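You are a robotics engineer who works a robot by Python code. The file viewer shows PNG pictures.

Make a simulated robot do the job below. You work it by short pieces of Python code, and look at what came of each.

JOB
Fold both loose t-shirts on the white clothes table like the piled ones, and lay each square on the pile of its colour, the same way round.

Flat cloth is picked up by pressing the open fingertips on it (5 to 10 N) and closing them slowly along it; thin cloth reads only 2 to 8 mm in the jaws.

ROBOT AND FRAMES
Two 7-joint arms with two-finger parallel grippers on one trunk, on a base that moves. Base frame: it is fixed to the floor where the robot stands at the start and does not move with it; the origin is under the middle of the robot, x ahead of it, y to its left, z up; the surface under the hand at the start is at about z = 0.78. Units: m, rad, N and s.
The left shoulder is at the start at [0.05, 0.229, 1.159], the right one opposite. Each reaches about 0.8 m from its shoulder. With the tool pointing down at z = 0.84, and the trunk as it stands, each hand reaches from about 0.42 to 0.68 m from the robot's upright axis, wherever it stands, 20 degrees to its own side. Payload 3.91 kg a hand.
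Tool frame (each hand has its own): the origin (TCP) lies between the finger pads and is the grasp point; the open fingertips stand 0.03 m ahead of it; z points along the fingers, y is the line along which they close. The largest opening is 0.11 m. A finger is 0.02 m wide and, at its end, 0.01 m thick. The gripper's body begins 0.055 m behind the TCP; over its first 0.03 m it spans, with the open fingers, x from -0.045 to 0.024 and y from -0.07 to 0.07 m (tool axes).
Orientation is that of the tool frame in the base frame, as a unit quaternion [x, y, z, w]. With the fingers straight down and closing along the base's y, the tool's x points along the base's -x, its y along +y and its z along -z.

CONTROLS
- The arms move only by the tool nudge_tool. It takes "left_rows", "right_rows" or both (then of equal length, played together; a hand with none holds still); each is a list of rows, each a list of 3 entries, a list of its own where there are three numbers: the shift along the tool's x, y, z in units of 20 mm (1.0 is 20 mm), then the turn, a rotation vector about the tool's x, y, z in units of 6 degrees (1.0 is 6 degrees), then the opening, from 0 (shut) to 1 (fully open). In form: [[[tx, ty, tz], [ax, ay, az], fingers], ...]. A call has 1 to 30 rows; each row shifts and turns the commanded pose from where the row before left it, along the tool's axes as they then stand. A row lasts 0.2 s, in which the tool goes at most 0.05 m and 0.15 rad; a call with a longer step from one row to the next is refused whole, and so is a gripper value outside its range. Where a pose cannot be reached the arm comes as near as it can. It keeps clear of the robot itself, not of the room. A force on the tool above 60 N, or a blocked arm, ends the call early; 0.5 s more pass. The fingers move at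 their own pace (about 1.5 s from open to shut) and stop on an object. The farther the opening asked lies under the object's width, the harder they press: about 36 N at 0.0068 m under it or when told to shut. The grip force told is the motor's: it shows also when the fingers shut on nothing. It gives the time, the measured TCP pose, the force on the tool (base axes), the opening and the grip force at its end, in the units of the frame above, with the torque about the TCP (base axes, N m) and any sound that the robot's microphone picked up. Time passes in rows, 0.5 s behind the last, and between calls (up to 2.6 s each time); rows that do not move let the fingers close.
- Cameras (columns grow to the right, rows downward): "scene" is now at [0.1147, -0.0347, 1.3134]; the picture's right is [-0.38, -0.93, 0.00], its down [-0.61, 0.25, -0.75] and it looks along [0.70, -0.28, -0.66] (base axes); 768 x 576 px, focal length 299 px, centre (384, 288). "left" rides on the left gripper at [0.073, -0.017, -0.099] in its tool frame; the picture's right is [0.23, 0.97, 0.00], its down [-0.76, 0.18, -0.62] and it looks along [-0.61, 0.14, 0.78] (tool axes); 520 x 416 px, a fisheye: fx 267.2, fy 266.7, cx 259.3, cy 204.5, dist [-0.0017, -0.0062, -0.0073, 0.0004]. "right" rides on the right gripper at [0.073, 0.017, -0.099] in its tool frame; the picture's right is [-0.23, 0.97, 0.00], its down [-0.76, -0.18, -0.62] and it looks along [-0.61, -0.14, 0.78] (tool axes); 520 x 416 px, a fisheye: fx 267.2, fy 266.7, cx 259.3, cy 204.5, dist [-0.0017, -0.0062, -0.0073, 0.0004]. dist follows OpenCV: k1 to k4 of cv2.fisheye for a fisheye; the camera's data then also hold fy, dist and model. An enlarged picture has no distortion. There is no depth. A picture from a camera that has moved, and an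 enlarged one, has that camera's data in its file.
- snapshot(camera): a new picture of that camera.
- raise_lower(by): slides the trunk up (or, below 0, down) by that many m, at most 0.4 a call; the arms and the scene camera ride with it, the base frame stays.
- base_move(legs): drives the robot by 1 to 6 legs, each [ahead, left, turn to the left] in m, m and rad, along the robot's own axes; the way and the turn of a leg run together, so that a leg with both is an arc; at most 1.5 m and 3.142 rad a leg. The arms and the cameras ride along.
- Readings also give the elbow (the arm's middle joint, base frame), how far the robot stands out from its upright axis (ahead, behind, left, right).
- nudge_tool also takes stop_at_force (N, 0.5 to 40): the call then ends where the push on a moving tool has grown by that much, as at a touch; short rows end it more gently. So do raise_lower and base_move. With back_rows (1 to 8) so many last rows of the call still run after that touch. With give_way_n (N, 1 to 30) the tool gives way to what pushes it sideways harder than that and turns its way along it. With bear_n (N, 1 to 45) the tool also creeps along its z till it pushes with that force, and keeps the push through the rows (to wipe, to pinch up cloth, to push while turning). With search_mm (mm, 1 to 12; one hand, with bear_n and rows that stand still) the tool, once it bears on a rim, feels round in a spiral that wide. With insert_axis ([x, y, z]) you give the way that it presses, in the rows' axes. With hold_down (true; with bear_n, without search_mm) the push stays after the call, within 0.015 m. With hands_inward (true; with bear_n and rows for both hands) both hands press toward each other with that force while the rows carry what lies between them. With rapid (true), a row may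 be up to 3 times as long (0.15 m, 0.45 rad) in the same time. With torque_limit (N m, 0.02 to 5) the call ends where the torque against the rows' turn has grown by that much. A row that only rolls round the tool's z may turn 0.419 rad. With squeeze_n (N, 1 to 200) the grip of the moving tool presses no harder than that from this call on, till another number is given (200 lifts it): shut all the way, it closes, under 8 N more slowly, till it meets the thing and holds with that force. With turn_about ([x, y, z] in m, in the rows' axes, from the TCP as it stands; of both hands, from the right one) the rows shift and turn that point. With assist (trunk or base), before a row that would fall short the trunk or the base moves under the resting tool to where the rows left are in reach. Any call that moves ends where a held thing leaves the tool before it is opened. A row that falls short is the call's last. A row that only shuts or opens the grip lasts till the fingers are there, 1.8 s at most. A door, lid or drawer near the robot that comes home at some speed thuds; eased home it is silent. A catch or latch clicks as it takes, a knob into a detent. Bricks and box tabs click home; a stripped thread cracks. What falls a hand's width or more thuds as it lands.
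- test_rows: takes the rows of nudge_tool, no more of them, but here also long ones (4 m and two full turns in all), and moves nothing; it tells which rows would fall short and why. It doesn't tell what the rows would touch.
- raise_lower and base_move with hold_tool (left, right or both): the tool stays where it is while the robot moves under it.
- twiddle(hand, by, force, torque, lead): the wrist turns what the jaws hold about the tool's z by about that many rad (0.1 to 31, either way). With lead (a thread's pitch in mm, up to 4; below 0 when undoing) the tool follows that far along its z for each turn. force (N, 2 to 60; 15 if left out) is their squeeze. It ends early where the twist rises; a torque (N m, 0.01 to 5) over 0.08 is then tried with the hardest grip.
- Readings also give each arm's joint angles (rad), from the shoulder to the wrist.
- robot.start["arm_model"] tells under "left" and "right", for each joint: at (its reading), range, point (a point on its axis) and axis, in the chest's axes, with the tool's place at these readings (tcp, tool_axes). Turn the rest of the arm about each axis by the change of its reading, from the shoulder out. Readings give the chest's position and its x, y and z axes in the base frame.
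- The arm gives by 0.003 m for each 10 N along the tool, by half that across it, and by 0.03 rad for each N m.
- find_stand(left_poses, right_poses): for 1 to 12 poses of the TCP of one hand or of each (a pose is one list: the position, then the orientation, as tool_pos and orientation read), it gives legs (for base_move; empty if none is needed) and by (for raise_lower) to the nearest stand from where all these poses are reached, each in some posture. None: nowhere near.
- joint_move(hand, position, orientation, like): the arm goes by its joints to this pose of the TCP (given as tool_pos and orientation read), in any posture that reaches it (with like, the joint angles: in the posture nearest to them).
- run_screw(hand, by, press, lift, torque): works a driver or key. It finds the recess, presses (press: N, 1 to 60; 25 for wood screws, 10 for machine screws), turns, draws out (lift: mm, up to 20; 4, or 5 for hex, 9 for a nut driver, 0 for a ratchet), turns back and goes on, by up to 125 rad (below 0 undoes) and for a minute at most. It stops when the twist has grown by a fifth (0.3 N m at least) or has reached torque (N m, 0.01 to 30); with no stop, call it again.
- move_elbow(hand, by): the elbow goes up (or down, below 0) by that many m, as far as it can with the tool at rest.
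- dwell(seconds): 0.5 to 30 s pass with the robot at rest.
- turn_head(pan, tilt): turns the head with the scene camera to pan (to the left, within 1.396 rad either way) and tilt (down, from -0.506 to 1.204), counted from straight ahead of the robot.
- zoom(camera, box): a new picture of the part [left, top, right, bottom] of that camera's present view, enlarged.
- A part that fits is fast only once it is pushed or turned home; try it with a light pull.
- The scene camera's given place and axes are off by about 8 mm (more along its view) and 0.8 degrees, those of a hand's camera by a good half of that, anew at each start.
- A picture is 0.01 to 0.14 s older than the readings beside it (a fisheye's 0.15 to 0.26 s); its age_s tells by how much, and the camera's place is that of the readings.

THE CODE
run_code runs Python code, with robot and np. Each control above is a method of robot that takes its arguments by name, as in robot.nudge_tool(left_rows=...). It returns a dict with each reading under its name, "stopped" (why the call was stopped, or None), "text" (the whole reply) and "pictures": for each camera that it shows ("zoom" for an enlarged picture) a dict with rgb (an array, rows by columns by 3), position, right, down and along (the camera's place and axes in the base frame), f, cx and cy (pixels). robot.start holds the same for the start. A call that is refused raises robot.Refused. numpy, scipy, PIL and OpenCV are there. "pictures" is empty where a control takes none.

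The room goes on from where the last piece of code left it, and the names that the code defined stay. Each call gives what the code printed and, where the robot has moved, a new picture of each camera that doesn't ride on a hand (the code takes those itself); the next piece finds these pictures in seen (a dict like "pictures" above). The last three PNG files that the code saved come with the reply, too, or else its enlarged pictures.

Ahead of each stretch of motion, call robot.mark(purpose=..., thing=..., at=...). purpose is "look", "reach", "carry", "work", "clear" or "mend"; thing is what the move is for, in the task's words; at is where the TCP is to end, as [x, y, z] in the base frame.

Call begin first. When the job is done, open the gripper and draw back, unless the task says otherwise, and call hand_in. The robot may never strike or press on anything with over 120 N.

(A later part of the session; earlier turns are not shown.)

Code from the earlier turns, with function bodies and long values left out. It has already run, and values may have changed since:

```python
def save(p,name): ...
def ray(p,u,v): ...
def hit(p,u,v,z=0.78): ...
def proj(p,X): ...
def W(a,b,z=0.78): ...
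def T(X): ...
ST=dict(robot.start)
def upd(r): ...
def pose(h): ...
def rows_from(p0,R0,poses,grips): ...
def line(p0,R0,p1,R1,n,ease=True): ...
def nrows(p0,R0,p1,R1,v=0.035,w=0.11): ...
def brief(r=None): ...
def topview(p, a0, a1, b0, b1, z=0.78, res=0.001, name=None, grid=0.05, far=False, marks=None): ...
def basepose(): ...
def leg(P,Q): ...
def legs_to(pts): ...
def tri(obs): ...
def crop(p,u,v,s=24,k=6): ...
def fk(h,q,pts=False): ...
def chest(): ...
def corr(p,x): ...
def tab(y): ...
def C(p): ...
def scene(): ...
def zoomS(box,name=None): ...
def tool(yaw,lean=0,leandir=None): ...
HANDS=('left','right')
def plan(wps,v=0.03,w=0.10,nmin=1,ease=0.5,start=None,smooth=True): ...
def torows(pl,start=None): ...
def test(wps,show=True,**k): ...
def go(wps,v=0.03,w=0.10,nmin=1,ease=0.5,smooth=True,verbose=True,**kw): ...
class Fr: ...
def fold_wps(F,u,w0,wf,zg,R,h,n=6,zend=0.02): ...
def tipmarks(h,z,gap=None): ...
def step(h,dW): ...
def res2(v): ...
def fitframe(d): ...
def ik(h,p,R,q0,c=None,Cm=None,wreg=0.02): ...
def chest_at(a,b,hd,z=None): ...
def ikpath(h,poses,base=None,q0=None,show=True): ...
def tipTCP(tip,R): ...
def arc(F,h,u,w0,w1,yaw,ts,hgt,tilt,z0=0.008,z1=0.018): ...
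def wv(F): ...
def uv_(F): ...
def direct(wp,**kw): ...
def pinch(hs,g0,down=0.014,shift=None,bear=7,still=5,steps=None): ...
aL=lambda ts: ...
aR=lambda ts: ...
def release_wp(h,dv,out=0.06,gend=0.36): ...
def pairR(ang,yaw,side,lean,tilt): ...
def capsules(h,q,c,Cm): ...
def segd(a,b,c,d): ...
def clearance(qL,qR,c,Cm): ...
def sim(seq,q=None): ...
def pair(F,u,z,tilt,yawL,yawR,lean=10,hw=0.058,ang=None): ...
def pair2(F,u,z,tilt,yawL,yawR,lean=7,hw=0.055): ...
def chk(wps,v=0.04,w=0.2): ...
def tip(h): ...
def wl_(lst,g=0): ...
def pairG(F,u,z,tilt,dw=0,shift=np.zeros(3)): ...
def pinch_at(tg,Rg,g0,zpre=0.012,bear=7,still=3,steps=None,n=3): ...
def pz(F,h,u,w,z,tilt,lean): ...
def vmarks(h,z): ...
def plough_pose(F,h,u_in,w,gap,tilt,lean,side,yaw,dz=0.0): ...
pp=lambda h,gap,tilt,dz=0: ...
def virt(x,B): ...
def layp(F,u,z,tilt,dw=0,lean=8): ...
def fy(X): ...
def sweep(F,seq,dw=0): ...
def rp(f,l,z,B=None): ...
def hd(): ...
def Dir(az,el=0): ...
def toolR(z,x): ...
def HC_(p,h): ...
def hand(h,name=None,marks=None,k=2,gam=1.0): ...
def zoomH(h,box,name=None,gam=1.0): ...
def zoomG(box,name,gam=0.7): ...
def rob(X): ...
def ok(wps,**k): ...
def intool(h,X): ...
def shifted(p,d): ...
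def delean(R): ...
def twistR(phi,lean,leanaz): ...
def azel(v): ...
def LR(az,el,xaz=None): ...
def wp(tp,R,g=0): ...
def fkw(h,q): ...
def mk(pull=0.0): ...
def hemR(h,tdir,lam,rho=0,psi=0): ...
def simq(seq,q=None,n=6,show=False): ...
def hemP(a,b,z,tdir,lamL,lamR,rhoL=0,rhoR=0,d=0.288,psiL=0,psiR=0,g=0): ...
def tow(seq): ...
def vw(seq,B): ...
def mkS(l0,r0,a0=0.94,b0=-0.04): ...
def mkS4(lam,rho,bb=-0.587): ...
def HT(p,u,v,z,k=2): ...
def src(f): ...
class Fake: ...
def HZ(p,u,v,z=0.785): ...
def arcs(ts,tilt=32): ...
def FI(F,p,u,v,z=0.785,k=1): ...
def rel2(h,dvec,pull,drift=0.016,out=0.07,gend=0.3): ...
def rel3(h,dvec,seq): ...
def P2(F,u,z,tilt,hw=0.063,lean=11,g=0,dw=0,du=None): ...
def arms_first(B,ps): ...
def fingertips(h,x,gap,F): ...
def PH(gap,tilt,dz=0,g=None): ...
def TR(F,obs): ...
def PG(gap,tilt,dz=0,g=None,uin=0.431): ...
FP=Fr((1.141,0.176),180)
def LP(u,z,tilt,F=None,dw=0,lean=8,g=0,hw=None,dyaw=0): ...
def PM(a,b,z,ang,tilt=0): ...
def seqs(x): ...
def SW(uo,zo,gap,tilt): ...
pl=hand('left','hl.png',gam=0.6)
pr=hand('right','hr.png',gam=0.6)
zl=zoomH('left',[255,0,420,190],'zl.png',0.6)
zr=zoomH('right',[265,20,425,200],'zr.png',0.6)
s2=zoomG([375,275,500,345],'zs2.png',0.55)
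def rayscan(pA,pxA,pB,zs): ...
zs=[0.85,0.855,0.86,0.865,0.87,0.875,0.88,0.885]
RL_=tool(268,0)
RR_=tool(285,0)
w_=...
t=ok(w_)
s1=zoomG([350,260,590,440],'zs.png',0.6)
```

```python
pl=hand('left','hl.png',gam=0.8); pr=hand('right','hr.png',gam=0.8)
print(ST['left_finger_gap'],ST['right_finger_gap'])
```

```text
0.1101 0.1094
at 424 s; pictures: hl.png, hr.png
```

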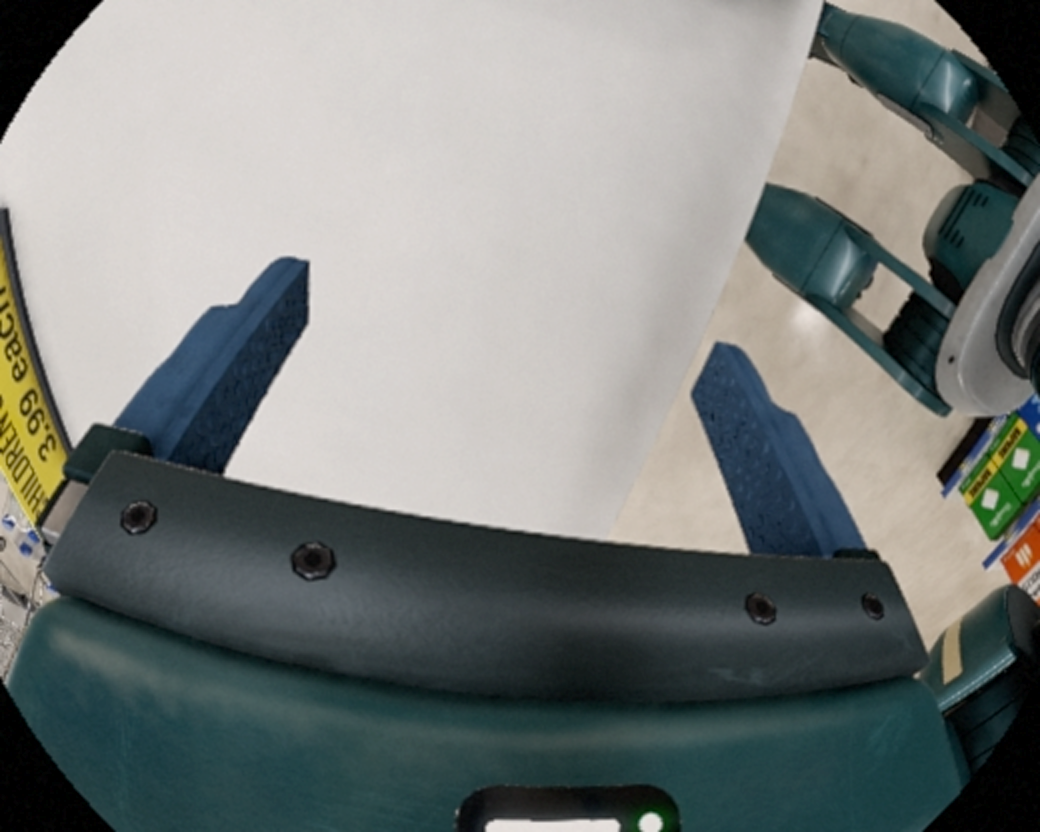

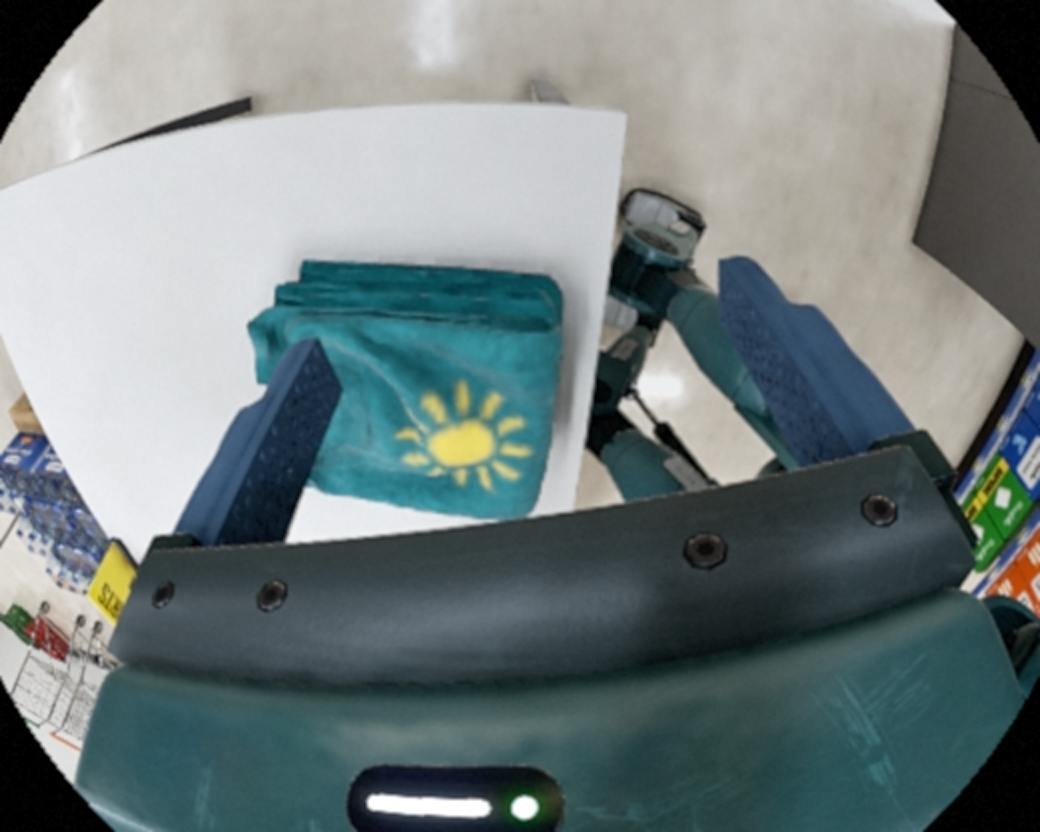

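Request:
hand_in()

```text
Handed in.
```

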